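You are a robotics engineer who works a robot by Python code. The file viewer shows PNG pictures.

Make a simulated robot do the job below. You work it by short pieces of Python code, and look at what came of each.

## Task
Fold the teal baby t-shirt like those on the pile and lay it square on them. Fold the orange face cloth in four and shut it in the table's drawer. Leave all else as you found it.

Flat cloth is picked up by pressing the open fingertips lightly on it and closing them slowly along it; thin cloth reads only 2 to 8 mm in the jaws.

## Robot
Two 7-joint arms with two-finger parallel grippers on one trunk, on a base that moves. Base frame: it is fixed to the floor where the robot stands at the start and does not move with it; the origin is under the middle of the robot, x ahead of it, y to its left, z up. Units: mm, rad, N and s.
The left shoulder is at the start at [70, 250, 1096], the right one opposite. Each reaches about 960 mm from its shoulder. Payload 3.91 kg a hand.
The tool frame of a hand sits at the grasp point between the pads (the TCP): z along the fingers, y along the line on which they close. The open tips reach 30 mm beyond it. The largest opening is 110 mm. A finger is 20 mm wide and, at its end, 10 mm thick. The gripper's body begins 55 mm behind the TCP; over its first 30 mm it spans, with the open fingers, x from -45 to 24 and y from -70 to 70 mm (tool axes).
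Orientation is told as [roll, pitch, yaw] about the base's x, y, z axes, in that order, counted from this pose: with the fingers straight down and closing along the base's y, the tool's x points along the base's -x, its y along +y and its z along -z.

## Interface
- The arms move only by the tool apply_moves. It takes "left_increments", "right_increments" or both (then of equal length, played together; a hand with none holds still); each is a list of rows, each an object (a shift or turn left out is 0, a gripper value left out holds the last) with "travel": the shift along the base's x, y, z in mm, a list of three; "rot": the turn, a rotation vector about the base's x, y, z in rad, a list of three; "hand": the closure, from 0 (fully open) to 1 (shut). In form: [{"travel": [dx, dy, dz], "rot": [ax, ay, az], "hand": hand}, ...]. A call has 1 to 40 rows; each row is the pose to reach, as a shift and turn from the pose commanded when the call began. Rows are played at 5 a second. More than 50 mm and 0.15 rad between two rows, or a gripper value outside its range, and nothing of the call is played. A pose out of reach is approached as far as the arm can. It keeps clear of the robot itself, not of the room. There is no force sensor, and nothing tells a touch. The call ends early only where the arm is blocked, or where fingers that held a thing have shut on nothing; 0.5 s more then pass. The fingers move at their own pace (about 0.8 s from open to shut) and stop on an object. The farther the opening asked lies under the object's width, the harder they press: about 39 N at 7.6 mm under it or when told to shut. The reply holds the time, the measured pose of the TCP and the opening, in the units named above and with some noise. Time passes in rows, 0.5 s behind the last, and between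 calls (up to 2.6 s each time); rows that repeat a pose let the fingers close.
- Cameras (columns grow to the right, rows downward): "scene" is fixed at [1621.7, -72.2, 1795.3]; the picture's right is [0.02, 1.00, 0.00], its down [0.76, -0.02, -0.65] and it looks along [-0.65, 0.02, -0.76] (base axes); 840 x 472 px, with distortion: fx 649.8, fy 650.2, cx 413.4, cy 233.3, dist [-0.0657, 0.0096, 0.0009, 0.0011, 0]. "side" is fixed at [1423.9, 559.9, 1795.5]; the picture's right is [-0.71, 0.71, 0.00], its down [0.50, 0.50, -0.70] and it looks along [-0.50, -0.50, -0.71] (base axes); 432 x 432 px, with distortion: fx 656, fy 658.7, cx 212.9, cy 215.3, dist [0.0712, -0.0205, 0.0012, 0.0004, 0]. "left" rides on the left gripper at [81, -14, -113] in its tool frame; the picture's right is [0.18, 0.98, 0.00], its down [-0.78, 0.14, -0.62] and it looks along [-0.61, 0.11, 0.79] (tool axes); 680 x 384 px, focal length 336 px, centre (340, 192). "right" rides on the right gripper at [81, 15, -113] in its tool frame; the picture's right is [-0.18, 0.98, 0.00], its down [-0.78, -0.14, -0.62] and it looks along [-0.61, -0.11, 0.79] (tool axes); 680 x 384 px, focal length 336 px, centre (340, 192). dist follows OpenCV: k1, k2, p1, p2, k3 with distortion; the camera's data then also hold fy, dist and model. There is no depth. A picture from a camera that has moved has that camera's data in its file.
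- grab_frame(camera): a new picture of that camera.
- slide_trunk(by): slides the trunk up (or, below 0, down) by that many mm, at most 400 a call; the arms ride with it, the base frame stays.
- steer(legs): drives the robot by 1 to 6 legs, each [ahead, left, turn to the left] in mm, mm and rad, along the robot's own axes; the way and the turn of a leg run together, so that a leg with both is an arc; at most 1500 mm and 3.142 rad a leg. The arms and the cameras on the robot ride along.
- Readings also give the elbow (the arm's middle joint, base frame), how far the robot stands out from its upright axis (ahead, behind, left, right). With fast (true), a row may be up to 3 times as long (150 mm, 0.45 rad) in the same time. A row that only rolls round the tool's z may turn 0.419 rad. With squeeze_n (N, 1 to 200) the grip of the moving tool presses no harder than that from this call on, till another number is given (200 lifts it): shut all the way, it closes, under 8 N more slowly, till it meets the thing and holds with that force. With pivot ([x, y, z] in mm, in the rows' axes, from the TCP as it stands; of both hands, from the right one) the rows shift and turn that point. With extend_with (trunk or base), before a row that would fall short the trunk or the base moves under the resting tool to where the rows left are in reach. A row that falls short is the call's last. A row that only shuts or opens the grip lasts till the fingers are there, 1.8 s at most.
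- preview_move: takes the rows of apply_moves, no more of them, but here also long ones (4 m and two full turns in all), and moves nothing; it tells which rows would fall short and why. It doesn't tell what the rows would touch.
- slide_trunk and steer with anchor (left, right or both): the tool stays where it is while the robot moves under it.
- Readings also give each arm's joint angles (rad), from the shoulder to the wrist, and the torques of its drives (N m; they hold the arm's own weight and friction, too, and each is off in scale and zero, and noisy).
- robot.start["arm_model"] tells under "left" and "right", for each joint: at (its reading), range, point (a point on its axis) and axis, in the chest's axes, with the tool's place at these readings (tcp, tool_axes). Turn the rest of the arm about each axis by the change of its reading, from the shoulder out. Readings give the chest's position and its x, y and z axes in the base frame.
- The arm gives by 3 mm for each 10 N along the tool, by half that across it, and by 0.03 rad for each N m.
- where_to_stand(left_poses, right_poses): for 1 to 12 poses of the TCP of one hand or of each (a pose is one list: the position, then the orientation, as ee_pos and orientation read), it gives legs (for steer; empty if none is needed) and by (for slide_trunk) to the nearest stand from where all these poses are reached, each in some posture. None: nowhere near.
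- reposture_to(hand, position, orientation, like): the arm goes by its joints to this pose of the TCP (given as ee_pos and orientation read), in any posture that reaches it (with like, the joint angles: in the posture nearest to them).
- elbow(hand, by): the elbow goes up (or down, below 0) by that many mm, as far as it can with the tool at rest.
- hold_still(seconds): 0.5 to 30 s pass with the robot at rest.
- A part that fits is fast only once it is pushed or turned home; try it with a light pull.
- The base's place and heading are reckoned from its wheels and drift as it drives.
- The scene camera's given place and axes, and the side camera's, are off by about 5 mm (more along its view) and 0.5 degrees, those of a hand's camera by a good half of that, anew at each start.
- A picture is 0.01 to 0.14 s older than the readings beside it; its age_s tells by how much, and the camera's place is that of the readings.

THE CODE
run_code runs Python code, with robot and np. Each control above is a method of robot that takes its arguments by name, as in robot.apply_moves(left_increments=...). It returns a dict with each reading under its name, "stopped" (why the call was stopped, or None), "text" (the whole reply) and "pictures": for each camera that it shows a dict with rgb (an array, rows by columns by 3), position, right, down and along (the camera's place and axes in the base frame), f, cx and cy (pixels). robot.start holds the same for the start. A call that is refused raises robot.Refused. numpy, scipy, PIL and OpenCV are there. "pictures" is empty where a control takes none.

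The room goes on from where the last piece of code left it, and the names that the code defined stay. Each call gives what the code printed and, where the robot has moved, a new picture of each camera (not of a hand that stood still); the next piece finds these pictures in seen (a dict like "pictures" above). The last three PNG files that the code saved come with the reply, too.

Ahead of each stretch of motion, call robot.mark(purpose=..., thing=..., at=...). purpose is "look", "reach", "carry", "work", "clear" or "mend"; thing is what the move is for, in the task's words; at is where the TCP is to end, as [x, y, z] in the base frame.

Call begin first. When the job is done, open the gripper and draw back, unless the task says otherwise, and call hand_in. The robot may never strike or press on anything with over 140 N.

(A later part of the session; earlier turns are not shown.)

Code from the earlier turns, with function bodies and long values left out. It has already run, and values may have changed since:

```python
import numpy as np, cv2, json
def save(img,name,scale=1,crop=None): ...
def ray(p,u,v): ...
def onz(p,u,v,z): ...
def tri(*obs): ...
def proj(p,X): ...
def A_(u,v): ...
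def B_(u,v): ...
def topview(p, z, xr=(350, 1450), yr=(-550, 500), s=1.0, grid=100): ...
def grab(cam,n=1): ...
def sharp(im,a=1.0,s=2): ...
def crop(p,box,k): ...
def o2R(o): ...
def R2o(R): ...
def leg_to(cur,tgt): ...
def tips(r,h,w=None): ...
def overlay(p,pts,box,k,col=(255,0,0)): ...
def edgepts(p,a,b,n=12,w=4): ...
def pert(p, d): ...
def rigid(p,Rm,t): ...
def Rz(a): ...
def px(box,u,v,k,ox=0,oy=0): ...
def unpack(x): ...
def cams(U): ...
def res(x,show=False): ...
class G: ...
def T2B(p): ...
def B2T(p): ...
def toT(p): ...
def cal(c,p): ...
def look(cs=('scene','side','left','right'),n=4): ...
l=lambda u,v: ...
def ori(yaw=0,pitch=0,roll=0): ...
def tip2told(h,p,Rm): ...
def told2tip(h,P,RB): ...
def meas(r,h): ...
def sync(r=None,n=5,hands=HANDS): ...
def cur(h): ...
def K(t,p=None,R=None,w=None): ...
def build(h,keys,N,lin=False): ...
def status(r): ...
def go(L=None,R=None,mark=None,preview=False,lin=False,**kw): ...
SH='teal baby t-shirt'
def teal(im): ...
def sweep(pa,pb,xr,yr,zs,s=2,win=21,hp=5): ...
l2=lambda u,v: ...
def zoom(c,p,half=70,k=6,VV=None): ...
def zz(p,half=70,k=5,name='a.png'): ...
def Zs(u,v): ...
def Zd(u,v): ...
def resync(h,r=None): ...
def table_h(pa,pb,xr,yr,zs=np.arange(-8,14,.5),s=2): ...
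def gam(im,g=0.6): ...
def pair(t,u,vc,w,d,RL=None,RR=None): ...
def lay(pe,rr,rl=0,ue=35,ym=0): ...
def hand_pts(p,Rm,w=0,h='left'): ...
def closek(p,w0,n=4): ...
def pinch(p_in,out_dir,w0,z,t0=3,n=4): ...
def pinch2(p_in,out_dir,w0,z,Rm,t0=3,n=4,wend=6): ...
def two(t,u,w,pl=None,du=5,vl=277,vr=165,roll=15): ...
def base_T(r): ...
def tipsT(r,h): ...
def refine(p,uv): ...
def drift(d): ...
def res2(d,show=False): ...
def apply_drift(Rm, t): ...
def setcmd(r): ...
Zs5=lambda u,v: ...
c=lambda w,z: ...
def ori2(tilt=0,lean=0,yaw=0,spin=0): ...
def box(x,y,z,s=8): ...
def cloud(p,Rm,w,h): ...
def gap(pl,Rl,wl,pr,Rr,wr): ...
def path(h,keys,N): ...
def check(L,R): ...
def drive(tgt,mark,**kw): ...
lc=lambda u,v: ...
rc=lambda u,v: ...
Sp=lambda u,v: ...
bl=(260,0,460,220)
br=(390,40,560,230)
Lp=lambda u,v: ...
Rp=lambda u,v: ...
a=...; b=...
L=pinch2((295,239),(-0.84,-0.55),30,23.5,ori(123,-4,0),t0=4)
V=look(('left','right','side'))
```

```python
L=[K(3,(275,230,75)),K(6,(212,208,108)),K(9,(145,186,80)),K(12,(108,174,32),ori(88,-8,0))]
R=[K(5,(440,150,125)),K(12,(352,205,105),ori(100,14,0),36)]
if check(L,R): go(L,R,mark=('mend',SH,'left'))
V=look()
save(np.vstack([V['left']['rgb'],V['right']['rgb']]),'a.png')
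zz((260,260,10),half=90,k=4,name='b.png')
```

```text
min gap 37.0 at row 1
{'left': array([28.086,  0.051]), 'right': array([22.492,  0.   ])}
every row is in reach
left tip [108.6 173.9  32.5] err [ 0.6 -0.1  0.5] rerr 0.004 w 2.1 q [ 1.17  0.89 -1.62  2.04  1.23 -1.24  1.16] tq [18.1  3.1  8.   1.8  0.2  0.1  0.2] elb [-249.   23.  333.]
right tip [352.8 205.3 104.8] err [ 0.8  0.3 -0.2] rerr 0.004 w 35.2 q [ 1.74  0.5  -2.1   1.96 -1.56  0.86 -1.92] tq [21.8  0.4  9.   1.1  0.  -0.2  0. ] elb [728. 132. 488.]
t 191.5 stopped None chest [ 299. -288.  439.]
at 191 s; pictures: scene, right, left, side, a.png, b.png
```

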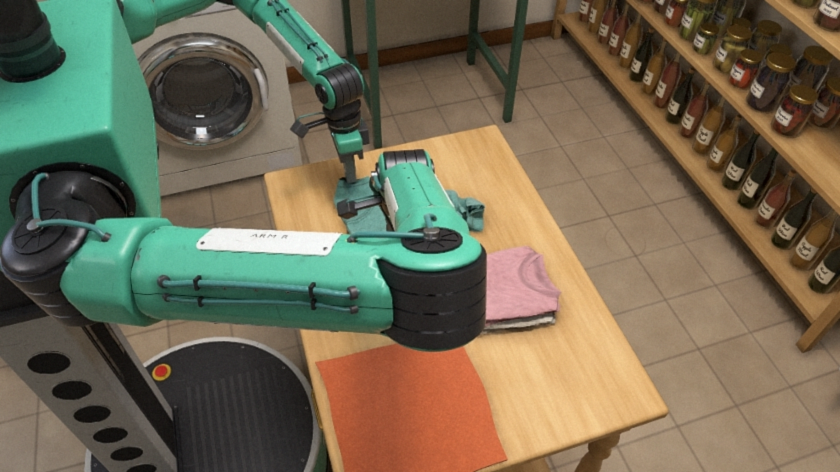

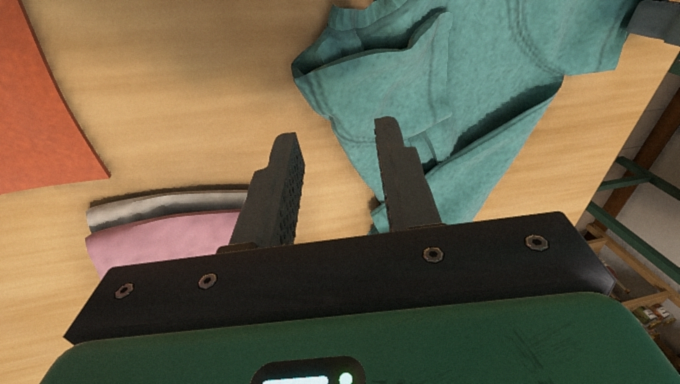

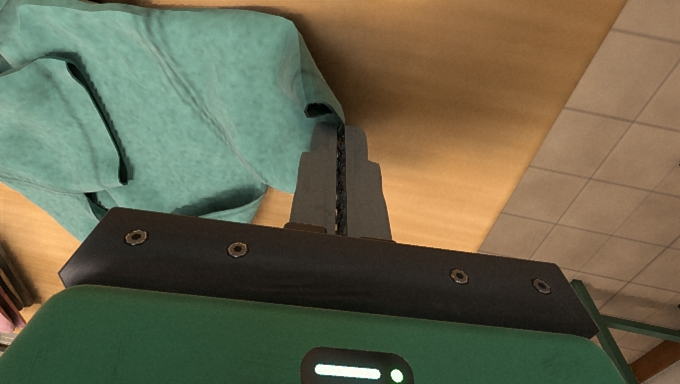

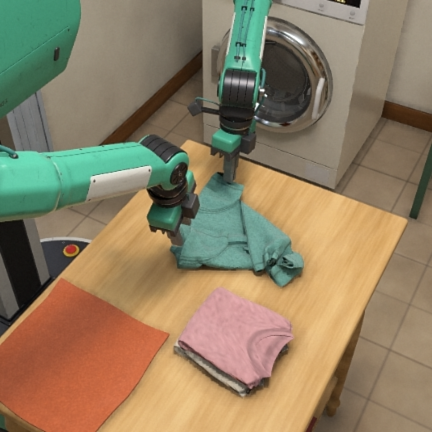

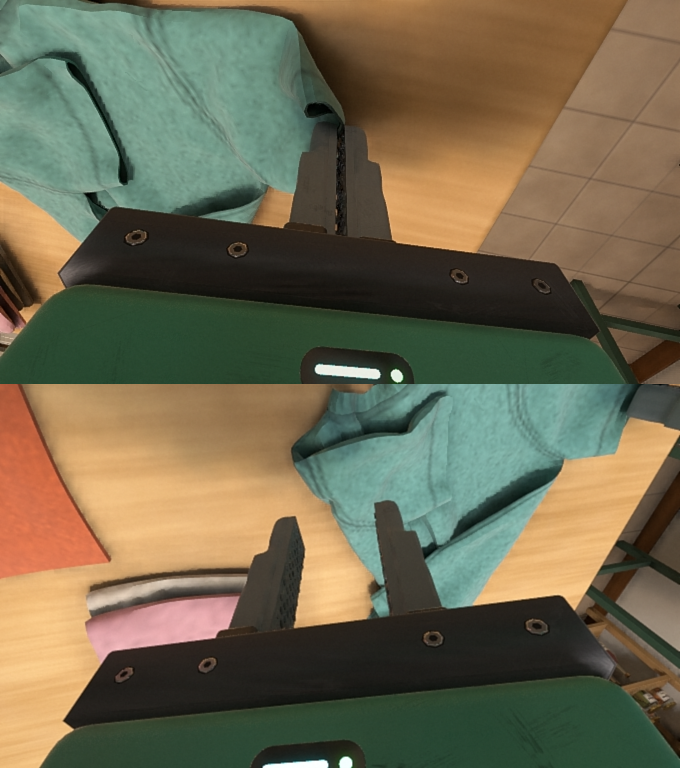

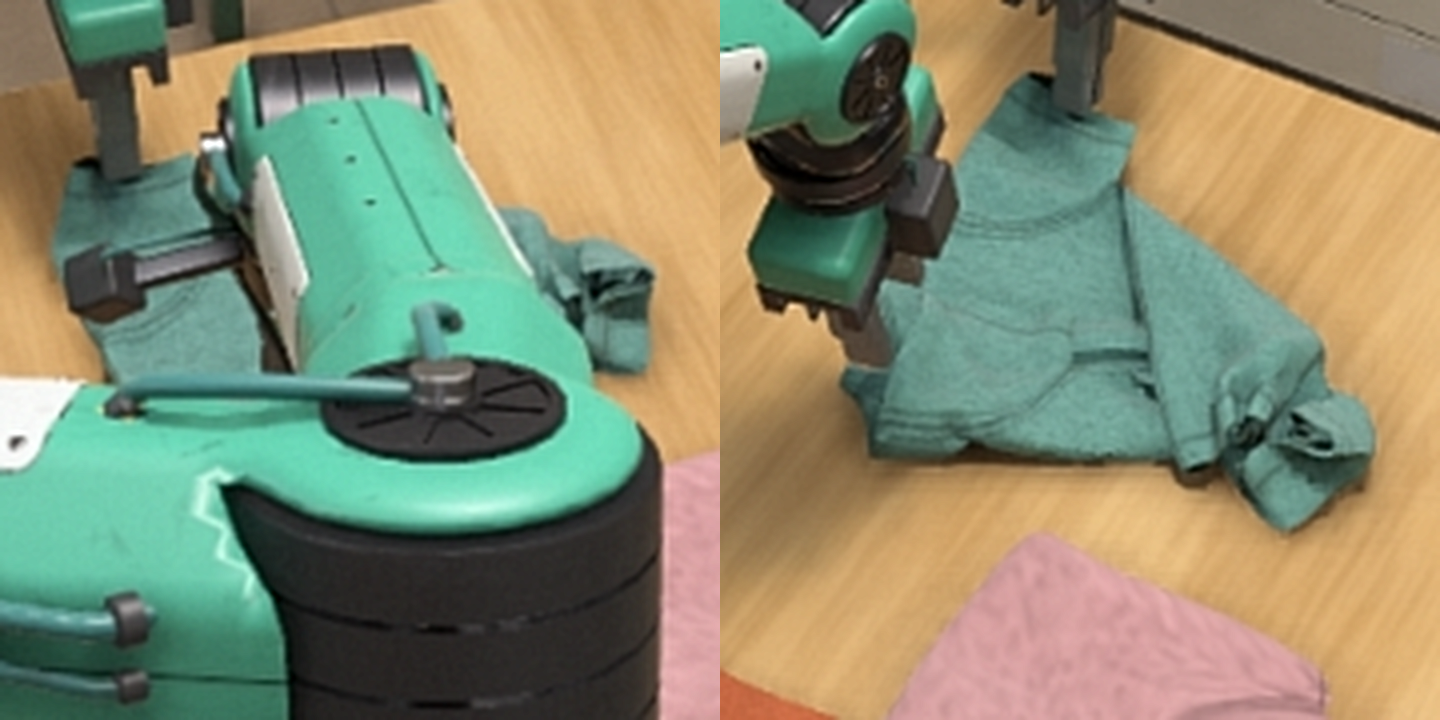

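```python
bl=(0,0,220,240);br=(280,0,500,240)
a=gam(sharp(crop(V['left'],bl,3.5),.6,3),0.8);b=gam(sharp(crop(V['right'],br,3.5),.6,3),0.8)
save(np.hstack([a,b]),'a.png')
```

```text
at 191 s; pictures: a.png
```

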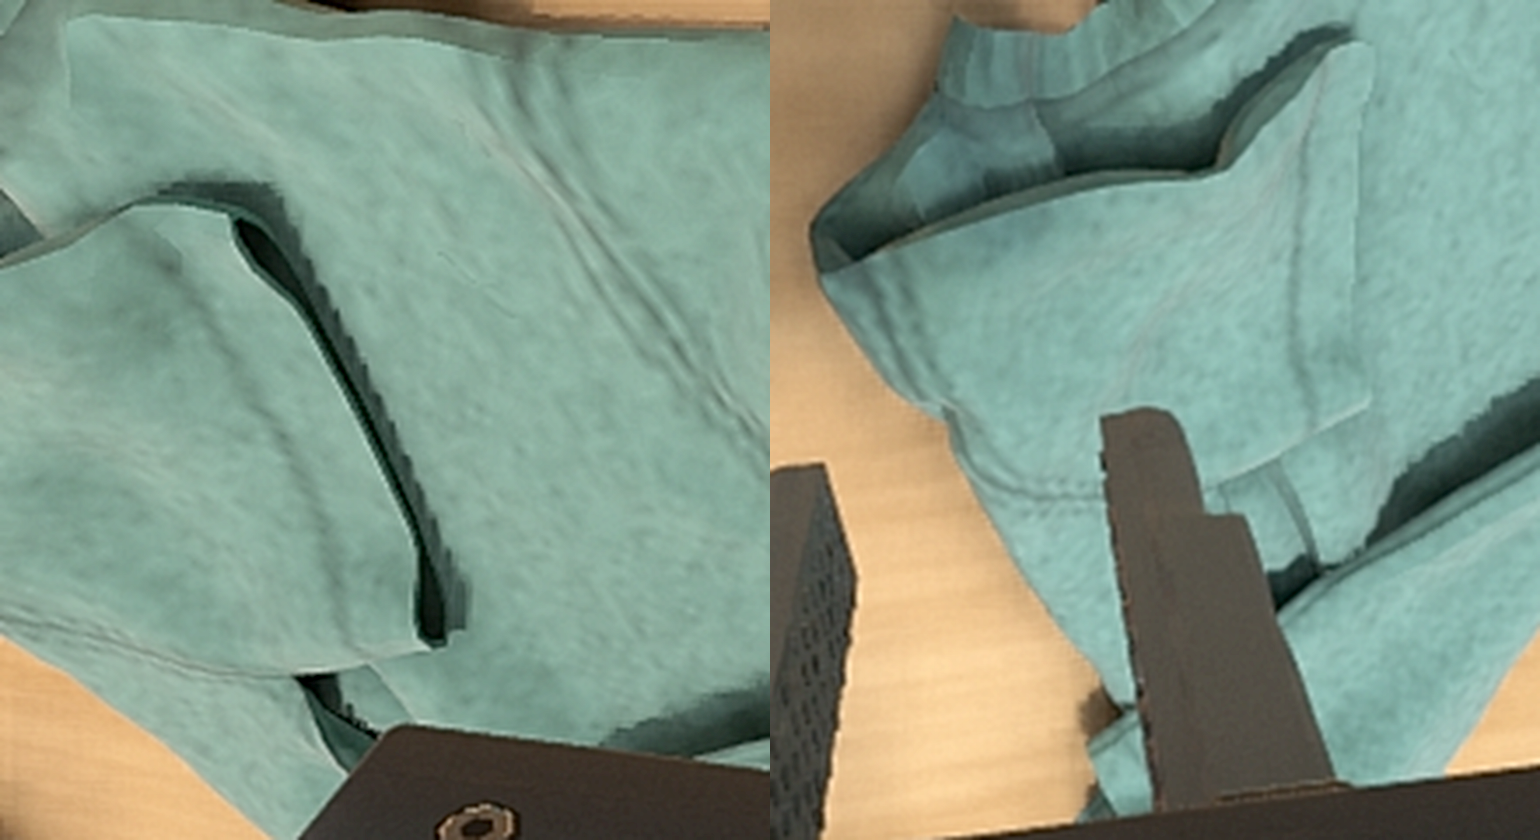

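```python
Lp=lambda u,v:(V['left'],*px(bl,u,v,3.5));Rp=lambda u,v:(V['right'],*px(br,u,v,3.5,770))
for n,a,b in [('top',(232,218),(1368,46)),('under',(420,648),(1368,402)),('hem under',(352,662),(1310,428))]:
    print(n,tri(Lp(*a),Rp(*b)))
# cuff edge mid: ray from right cam at several heights projected to the left cam
for z in (12,16,20,24,28):
    X=onz(*Rp(1357,230),z);q=proj(V['left'],X);print(z,X.round(1),((q-np.array(bl[:2])+.5)*3.5).round())
# back panel: armhole seam of the left sleeve
for z in (6,10,14,18):
    X=onz(V['right'],520,40,z);q=proj(V['left'],X);print(z,X.round(1),((q-np.array(bl[:2])+.5)*3.5).round())
```

```text
top (array([254.1, 169. ,  16.4]), [0.5, 0.5])
under (array([240.7, 241.7,  21.2]), [0.3, 0.3])
hem under (array([254.3, 246.8,  22. ]), [0.5, 0.5])
12 [246.1 205.9  12. ] [373. 445.]
16 [248.5 204.5  16. ] [340. 445.]
20 [251. 203.  20.] [306. 444.]
24 [253.4 201.6  24. ] [270. 444.]
28 [255.8 200.2  28. ] [233. 444.]
6 [183.9 193.4   6. ] [741. 436.]
10 [187.4 192.2  10. ] [709. 436.]
14 [190.8 191.   14. ] [676. 436.]
18 [194.2 189.9  18. ] [642. 435.]
at 191 s; pictures: none, as the robot has not moved
```

```python
R=[K(3,(290,212,60))]+pinch2((242,209),(0.985,0.175),30,10.0,ori(100,3,0),t0=6)
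if check(None,R): go(None,R,mark=('mend',SH,'right'))
V=look(('left','right','side'))
save(np.hstack([gam(crop(V['left'],(0,0,240,220),3.2),0.7),gam(crop(V['right'],(230,0,470,220),3.2),0.7)]),'a.png')
```

```text
min gap 11.2 at row 10
{'right': array([33.097,  0.032])}
every row is in reach
left tip [108.6 173.5  32.5] err [ 0.6 -0.5  0.5] rerr 0.004 w 2.1 q [ 1.17  0.89 -1.62  2.04  1.23 -1.24  1.16] tq [18.8  2.6  8.3  2.1  0.   0.1  0.2] elb [-248.   24.  333.]
right tip [244.6 208.8  11.6] err [ 0.6 -0.5  1.6] rerr 0.006 w 4.4 q [ 1.58  0.08 -2.14  1.62 -1.59  0.96 -1.77] tq [20.6 -0.6  7.4  0.4  0.2 -0.2 -0. ] elb [565. 177. 433.]
t 194.3 stopped None chest [ 298. -289.  438.]
at 194 s; pictures: scene, right, side, a.png
```

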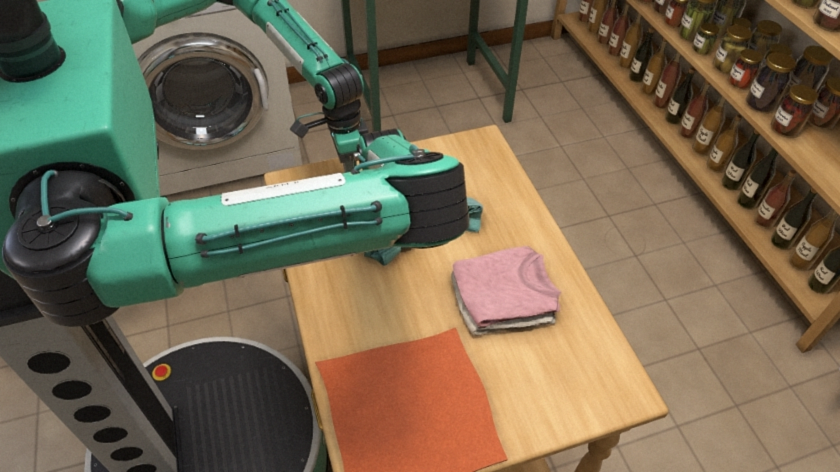

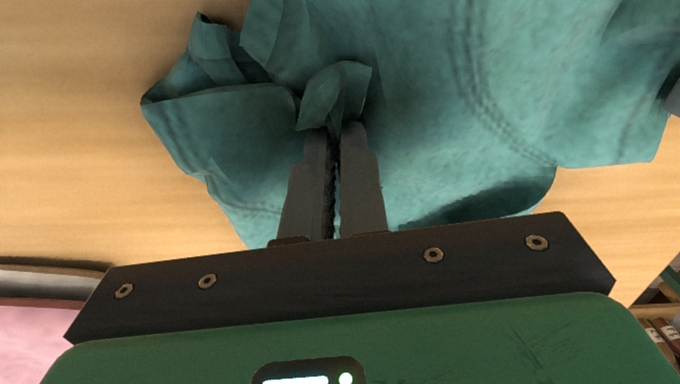

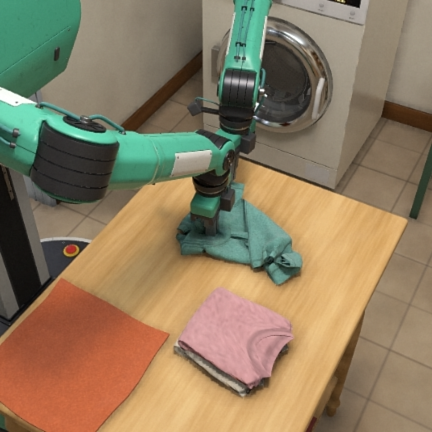

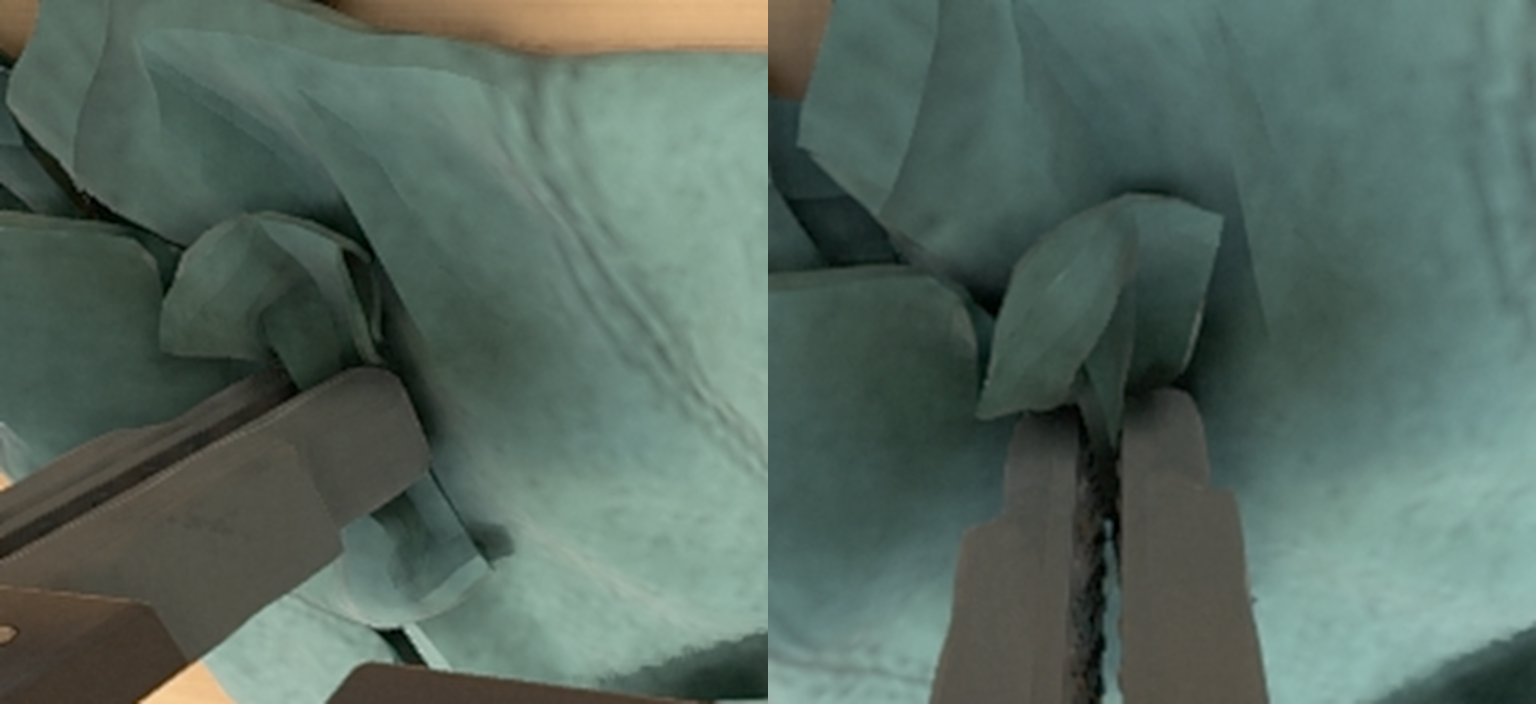

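```python
L=[K(4,(104,174,32)),K(14,(50,168,38),ori(72,-10,0))]
R=[K(3,(262,213,62)),K(7,(322,215,112)),K(11,(378,195,88)),K(14,(398,172,48),ori(110,10,0))]
if check(L,R): go(L,R,mark=('mend',SH,'right'))
V=look()
zz((240,260,10),half=100,k=3.8,name='b.png')
```

```text
min gap 14.5 at row 1
{'left': array([7.873, 0.02 ]), 'right': array([22.942,  0.015])}
every row is in reach
left tip [ 51.  167.3  37.6] err [ 1.  -0.7 -0.4] rerr 0.003 w 2.1 q [ 1.19  1.05 -1.64  2.07  1.29 -1.16  0.73] tq [16.5  4.4  7.9  1.4  0.1 -0.   0.2] elb [-288.  -22.  357.]
right tip [398.8 171.   48.1] err [ 0.8 -1.   0.1] rerr 0.001 w 3.5 q [ 1.68  0.55 -2.21  2.03 -1.74  0.84 -2.  ] tq [20.5 -0.5  7.8  1.7  0.  -0.  -0. ] elb [743. 126. 467.]
t 197.6 stopped None chest [ 298. -288.  439.]
at 198 s; pictures: scene, right, left, side, b.png
```

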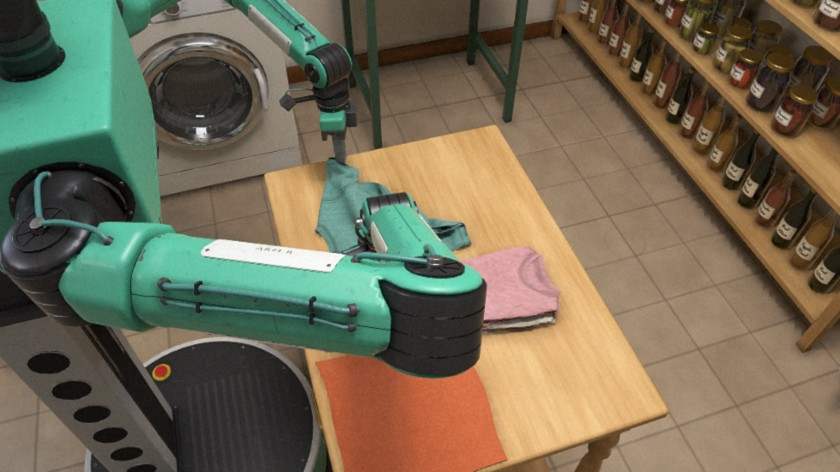

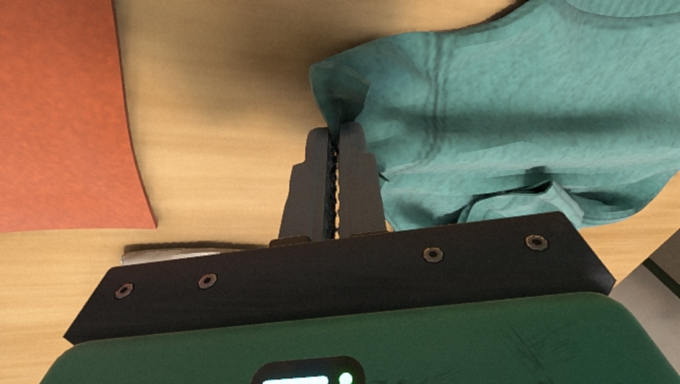

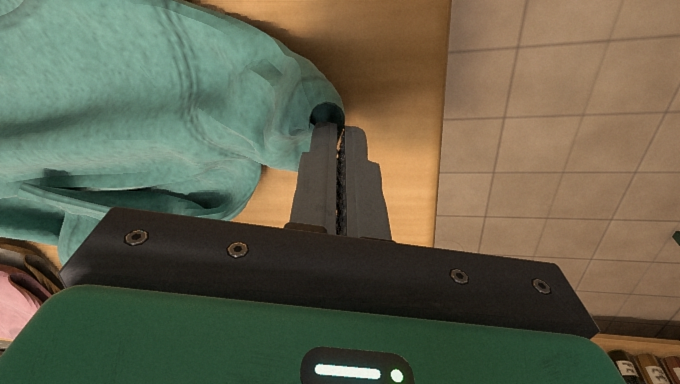

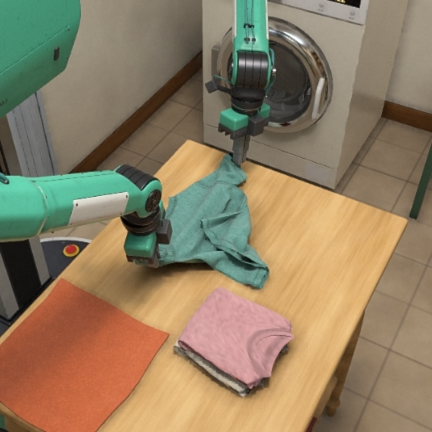

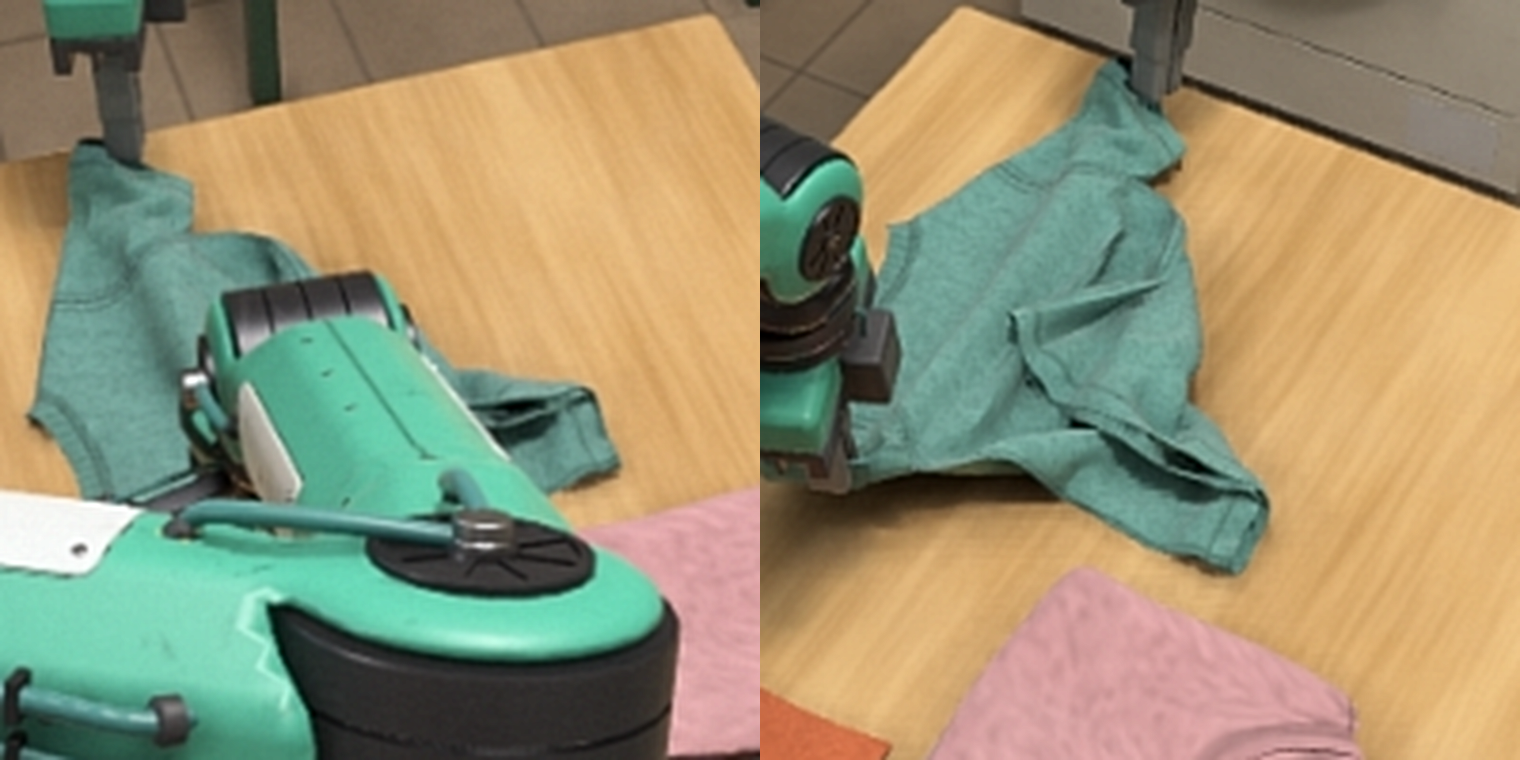

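```python
print(G.box)
bl=(0,130,270,270);br=(380,120,650,260)
a=gam(sharp(crop(V['left'],bl,4.5),.6,3),0.8);b=gam(sharp(crop(V['right'],br,4.5),.6,3),0.8)
save(np.vstack([a,b]),'a.png')
save(zoom('side',(230,290,15),50,11),'b.png');print(G.box)
```

```text
{'scene': (308, 121, 3.8), 'side': (135, 138, 3.8)}
{'scene': (308, 121, 3.8), 'side': (200, 188, 11)}
at 198 s; pictures: a.png, b.png
```

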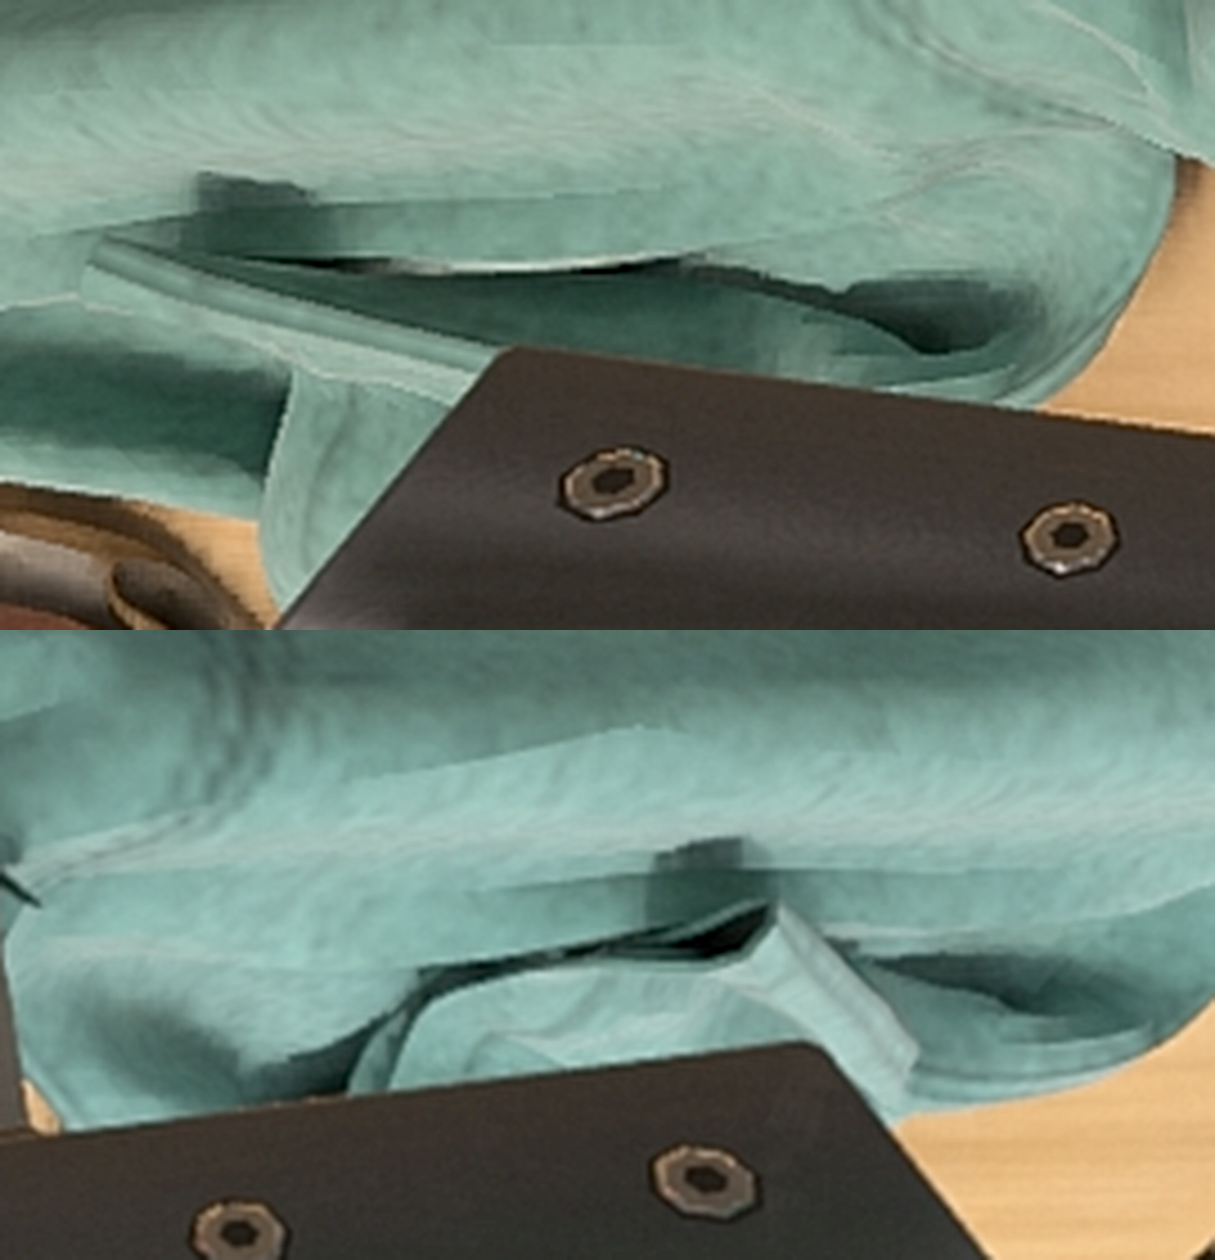

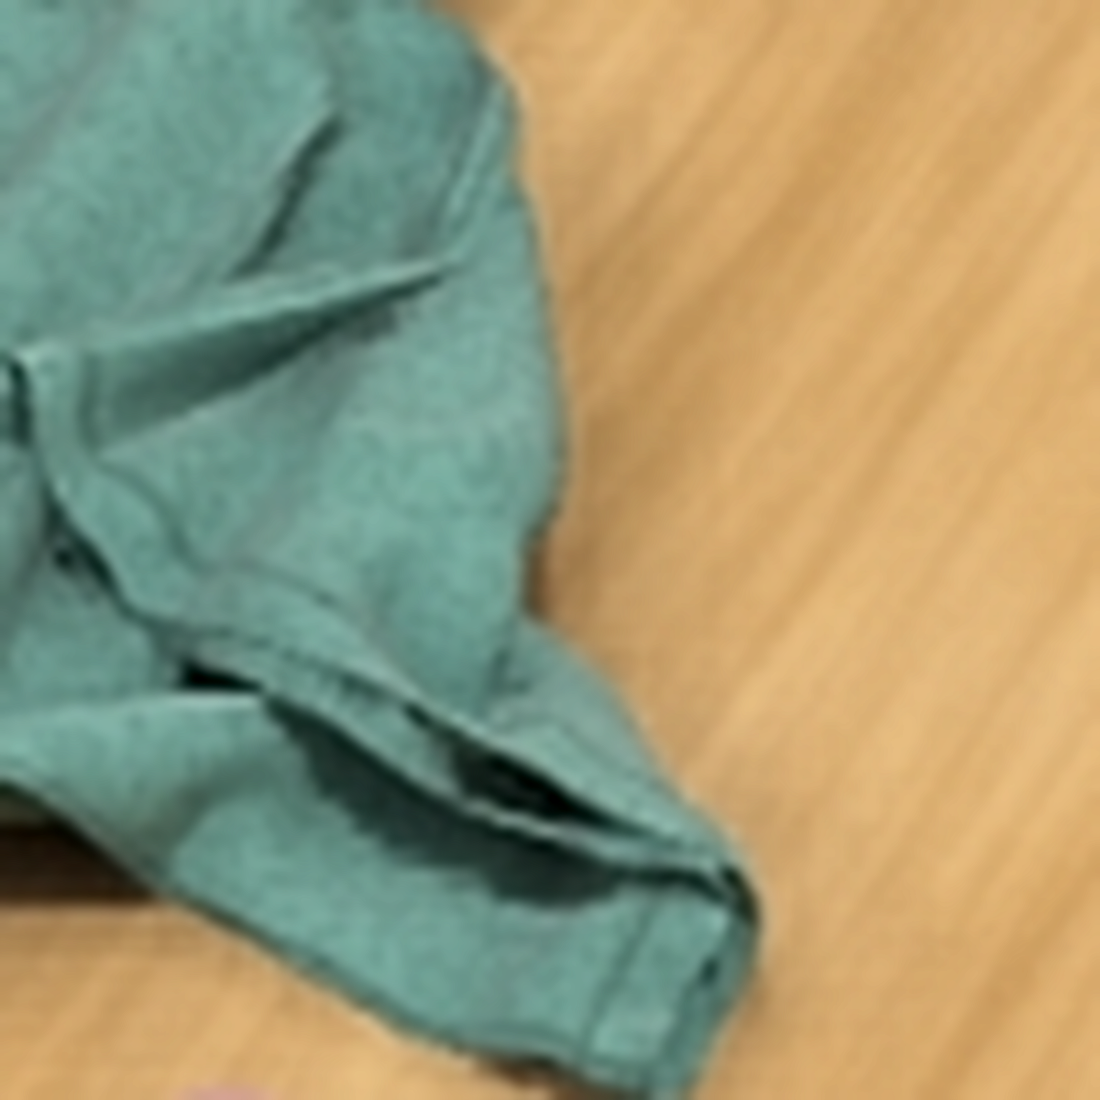

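```python
Lp=lambda u,v:(V['left'],*px(bl,u,v,4.5));Rp=lambda u,v:(V['right'],*px(br,u,v,4.5,0,630))
Sp=lambda u,v:(V['side'],*px((200,188),u,v,11))
print('corner',tri(Lp(105,238),Rp(778,905)),tri(Lp(105,238),Rp(778,905),Sp(25,355)))
print('seam kink',tri(Rp(915,1055),Sp(455,262)))
print('hem low',tri(Rp(745,960),Sp(55,480)),tri(Lp(85,290),Rp(745,960)))
print('hem bend',tri(Rp(425,995),Sp(150,620)))
for z in (20,):
  for q in [(740,890),(690,1090),(270,700),(0,750),(560,450),(500,80)]: print(q,onz(*Sp(*q),z).round())
```

```text
corner (array([257.7, 189.6,  43.4]), [1.4, 1.4]) (array([257. , 190. ,  43.4]), [1.8, 1.1, 0.9])
seam kink (array([176.4, 238.9,  21.5]), [0.6, 0.6])
hem low (array([264. , 202.8,  37.7]), [9.9, 9.9]) (array([262.4, 196. ,  47.6]), [1.5, 1.5])
hem bend (array([280.3, 231. ,  16.6]), [0.6, 0.6])
(740, 890) [288. 355.  20.]
(690, 1090) [332. 367.  20.]
(270, 700) [290. 261.  20.]
(0, 750) [324. 225.  20.]
(560, 450) [208. 278.  20.]
(500, 80) [125. 222.  20.]
at 198 s; pictures: none, as the robot has not moved
```

```python
L=[K(3,(46,166,14),w=0),K(5,(44,166,14),w=18),K(7,(46,168,55),ori(70,-10,0)),K(18,(243,200,95),ori(0,-6,0),34)]
R=[K(3,(402,170,20),ori(110,16,0))]
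if check(L,R): go(L,R,mark=('mend',SH,'left'))
V=look()
zz((240,260,10),half=100,k=3.8,name='b.png')
```

```text
min gap 87.1 at row 18
{'left': array([27.148,  0.111]), 'right': array([14.063,  0.035])}
every row is in reach
left tip [243.9 199.5  95.6] err [ 0.9 -0.5  0.6] rerr 0.003 w 35.2 q [ 1.37  0.53 -1.67  1.94  1.35 -1.34 -0.15] tq [22.2  0.6  8.3  1.1 -0.1  0.1  0.2] elb [-137.  124.  365.]
right tip [402.6 169.6  19.8] err [ 0.6 -0.4 -0.2] rerr 0.004 w 3.5 q [ 1.56  0.63 -2.15  2.01 -1.81  0.77 -2.07] tq [19.6 -0.1  8.2  2.4 -0.1 -0.2  0. ] elb [773. 109. 424.]
t 202.3 stopped None chest [ 299. -288.  438.]
at 202 s; pictures: scene, right, left, side, b.png
```

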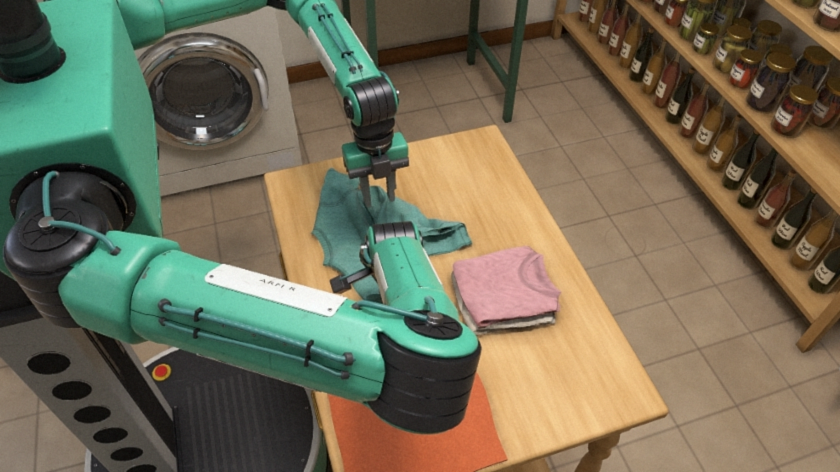

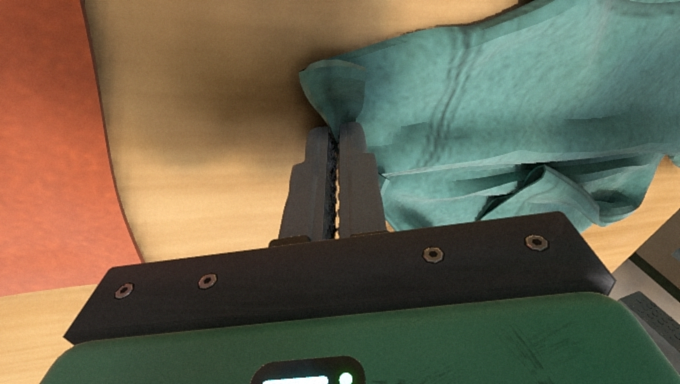

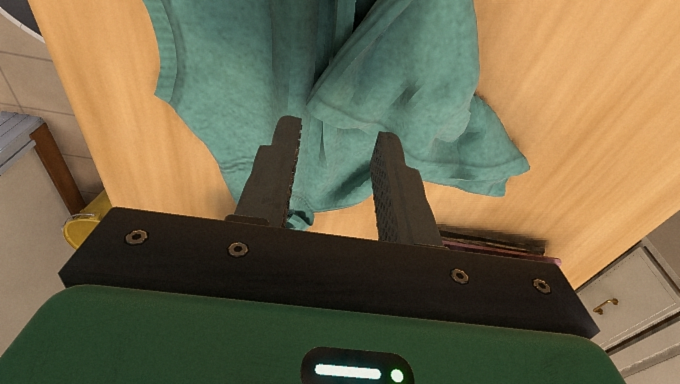

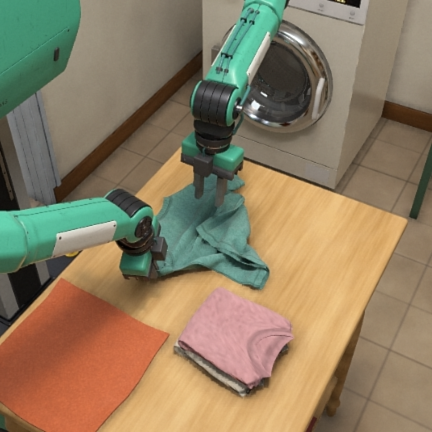

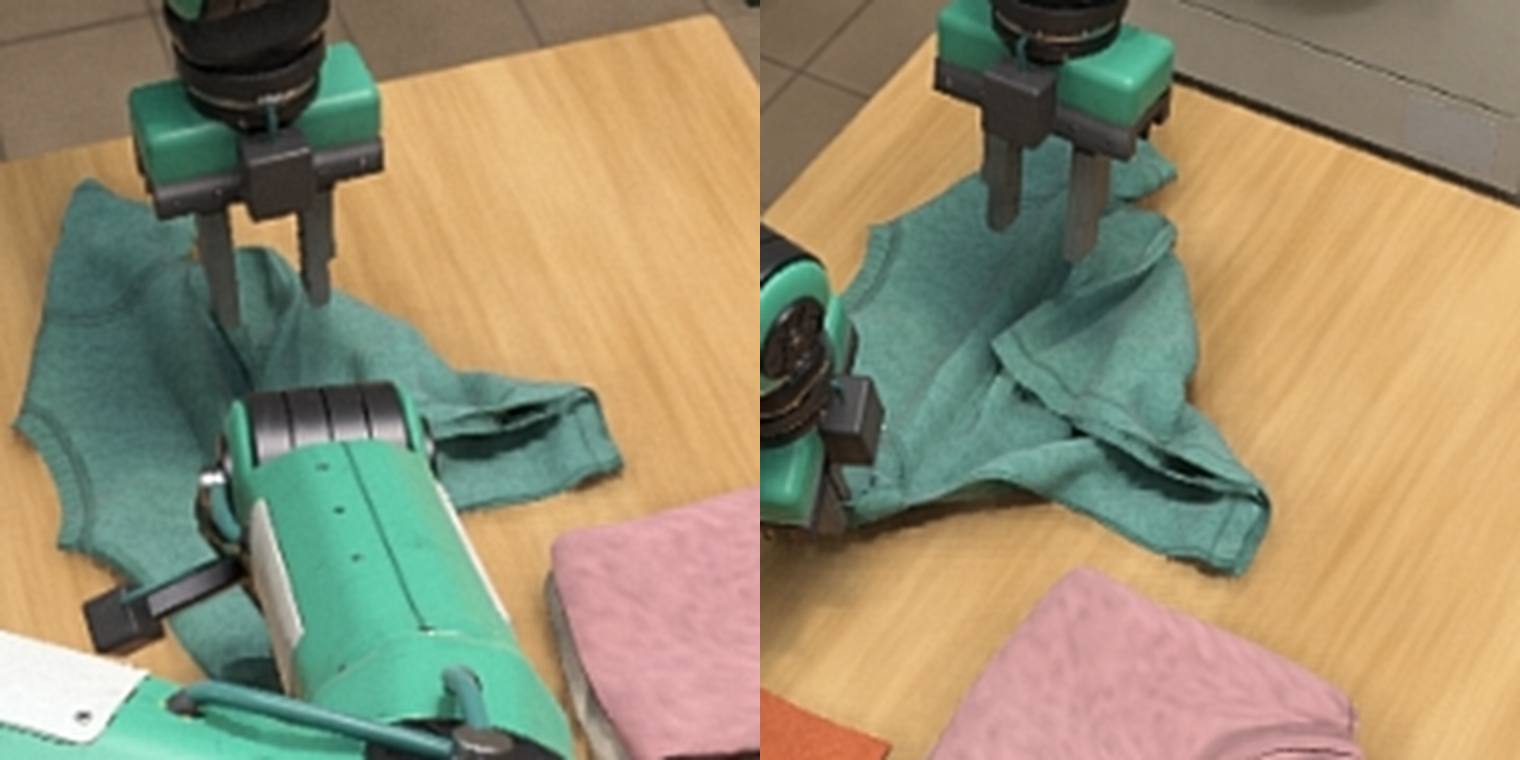

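```python
bl=(260,0,540,210);br=(440,120,680,240)
a=gam(sharp(crop(V['left'],bl,4),.6,3),0.8);b=gam(sharp(crop(V['right'],br,4),.6,3),0.8)
b=np.hstack([b,np.zeros((b.shape[0],a.shape[1]-b.shape[1],3),np.uint8)])
save(np.vstack([a,b]),'a.png');print(a.shape)
```

```text
(840, 1120, 3)
at 202 s; pictures: a.png
```

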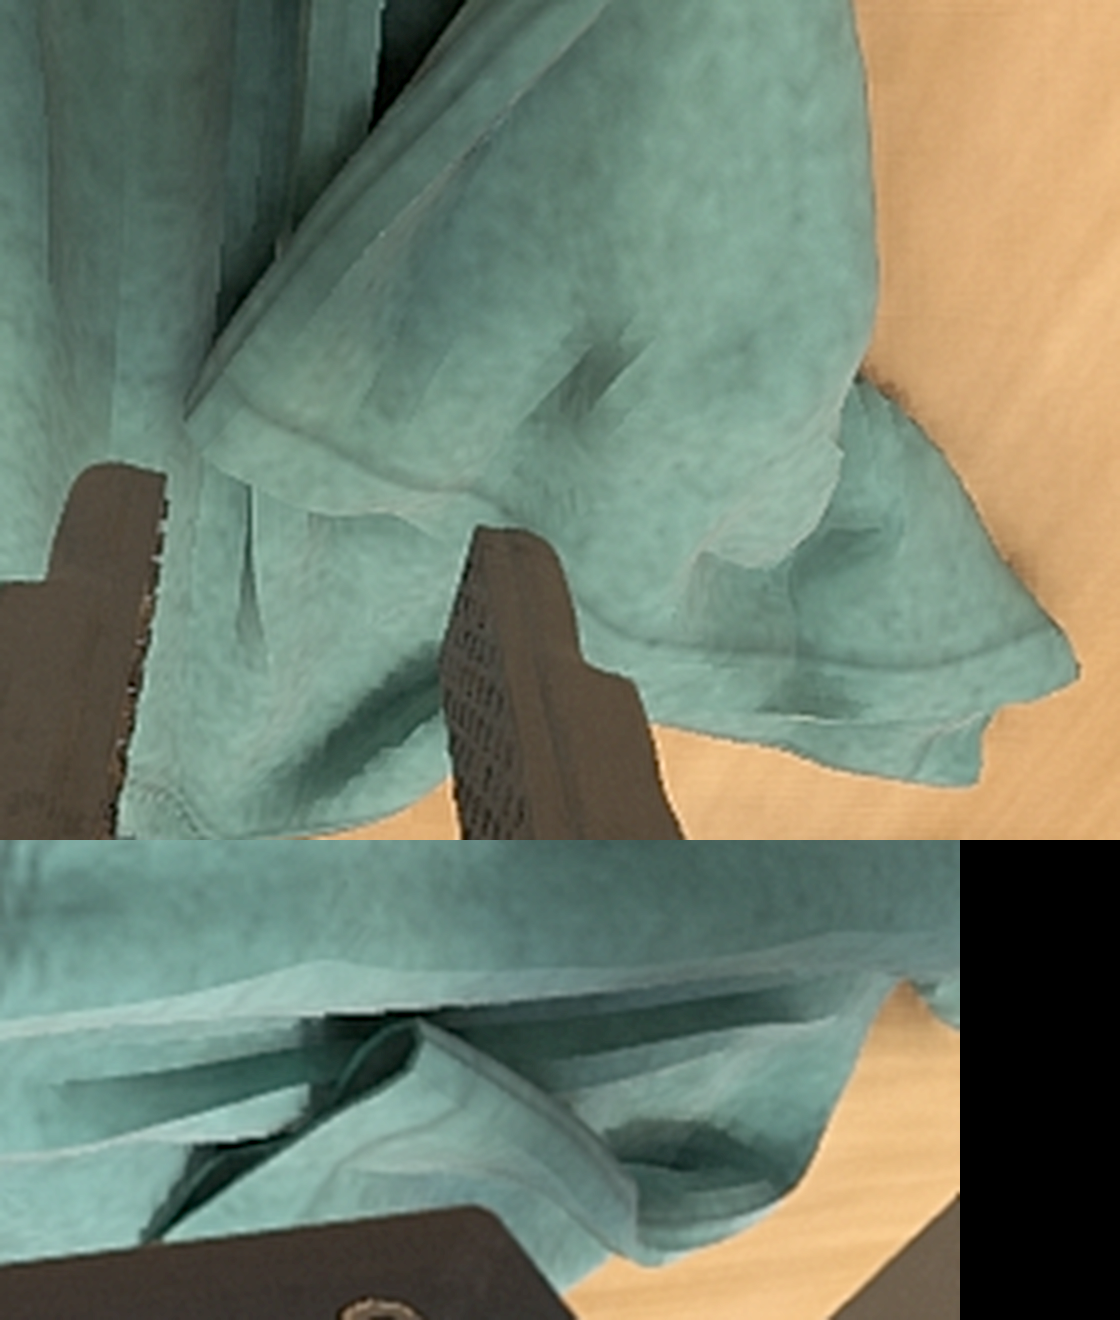

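```python
Lp=lambda u,v:(V['left'],*px(bl,u,v,4));Rp=lambda u,v:(V['right'],*px(br,u,v,4,0,840))
print('corner',tri(Lp(188,422),Rp(420,1020)),tri(Lp(188,422),Rp(420,1020),Zd(993,342)))
print('corner2',tri(Lp(205,457),Rp(415,1065)))
print('hem',tri(Lp(315,513),Rp(300,1130)))
print('hemfold',tri(Lp(1078,672),Zd(1262,490),Zs(592,388)))
print('rcorner',tri(Lp(980,783),Zd(1238,574),Zs(620,468)))
for z in (25,30,35):
    print(z,onz(*Lp(330,180),z).round(),onz(*Rp(560,1105),z).round())
```

```text
corner (array([268.4, 181.6,  24.7]), [0.1, 0.1]) (array([267.5, 181.9,  25.2]), [0.6, 0.9, 1.1])
corner2 (array([271.4, 185.6,  30.1]), [0.5, 0.5])
hem (array([280.2, 204. ,  25.8]), [1.9, 1.9])
hemfold (array([289.2, 357.1,  26.4]), [1.3, 2.2, 1.9])
rcorner (array([331.5, 363.1,  10.7]), [3.7, 0.5, 4.1])
25 [224. 198.  25.] [224. 200.  25.]
30 [223. 197.  30.] [233. 196.  30.]
35 [221. 197.  35.] [242. 191.  35.]
at 202 s; pictures: none, as the robot has not moved
```

```python
L=[K(4,(264,198,50))]+pinch2((281,189),(-0.77,0.64),32,19.5,ori(50,-8,0),t0=7)
if check(L,None): go(L,None,mark=('mend',SH,'left'))
V=look(('left','right','side'))
save(np.hstack([gam(crop(V['left'],(220,0,460,220),3.2),0.7),gam(crop(V['right'],(440,20,680,240),3.2),0.7)]),'a.png')
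```

```text
min gap 17.1 at row 11
{'left': array([16.37 ,  0.125])}
every row is in reach
left tip [280.1 189.2  19.3] err [ 0.6 -1.1 -0.2] rerr 0.003 w 2.8 q [ 1.19  0.45 -1.66  1.84  1.18 -1.29  0.73] tq [21.8  0.6  8.6  1.6  0.1  0.3  0.1] elb [-108.  119.  299.]
right tip [402.7 169.9  20. ] err [ 0.7 -0.1 -0. ] rerr 0.004 w 3.5 q [ 1.56  0.63 -2.15  2.01 -1.81  0.77 -2.07] tq [19.5 -0.1  8.1  2.5 -0.  -0.3 -0. ] elb [773. 109. 424.]
t 204.9 stopped None chest [ 299. -288.  438.]
at 205 s; pictures: scene, left, side, a.png
```

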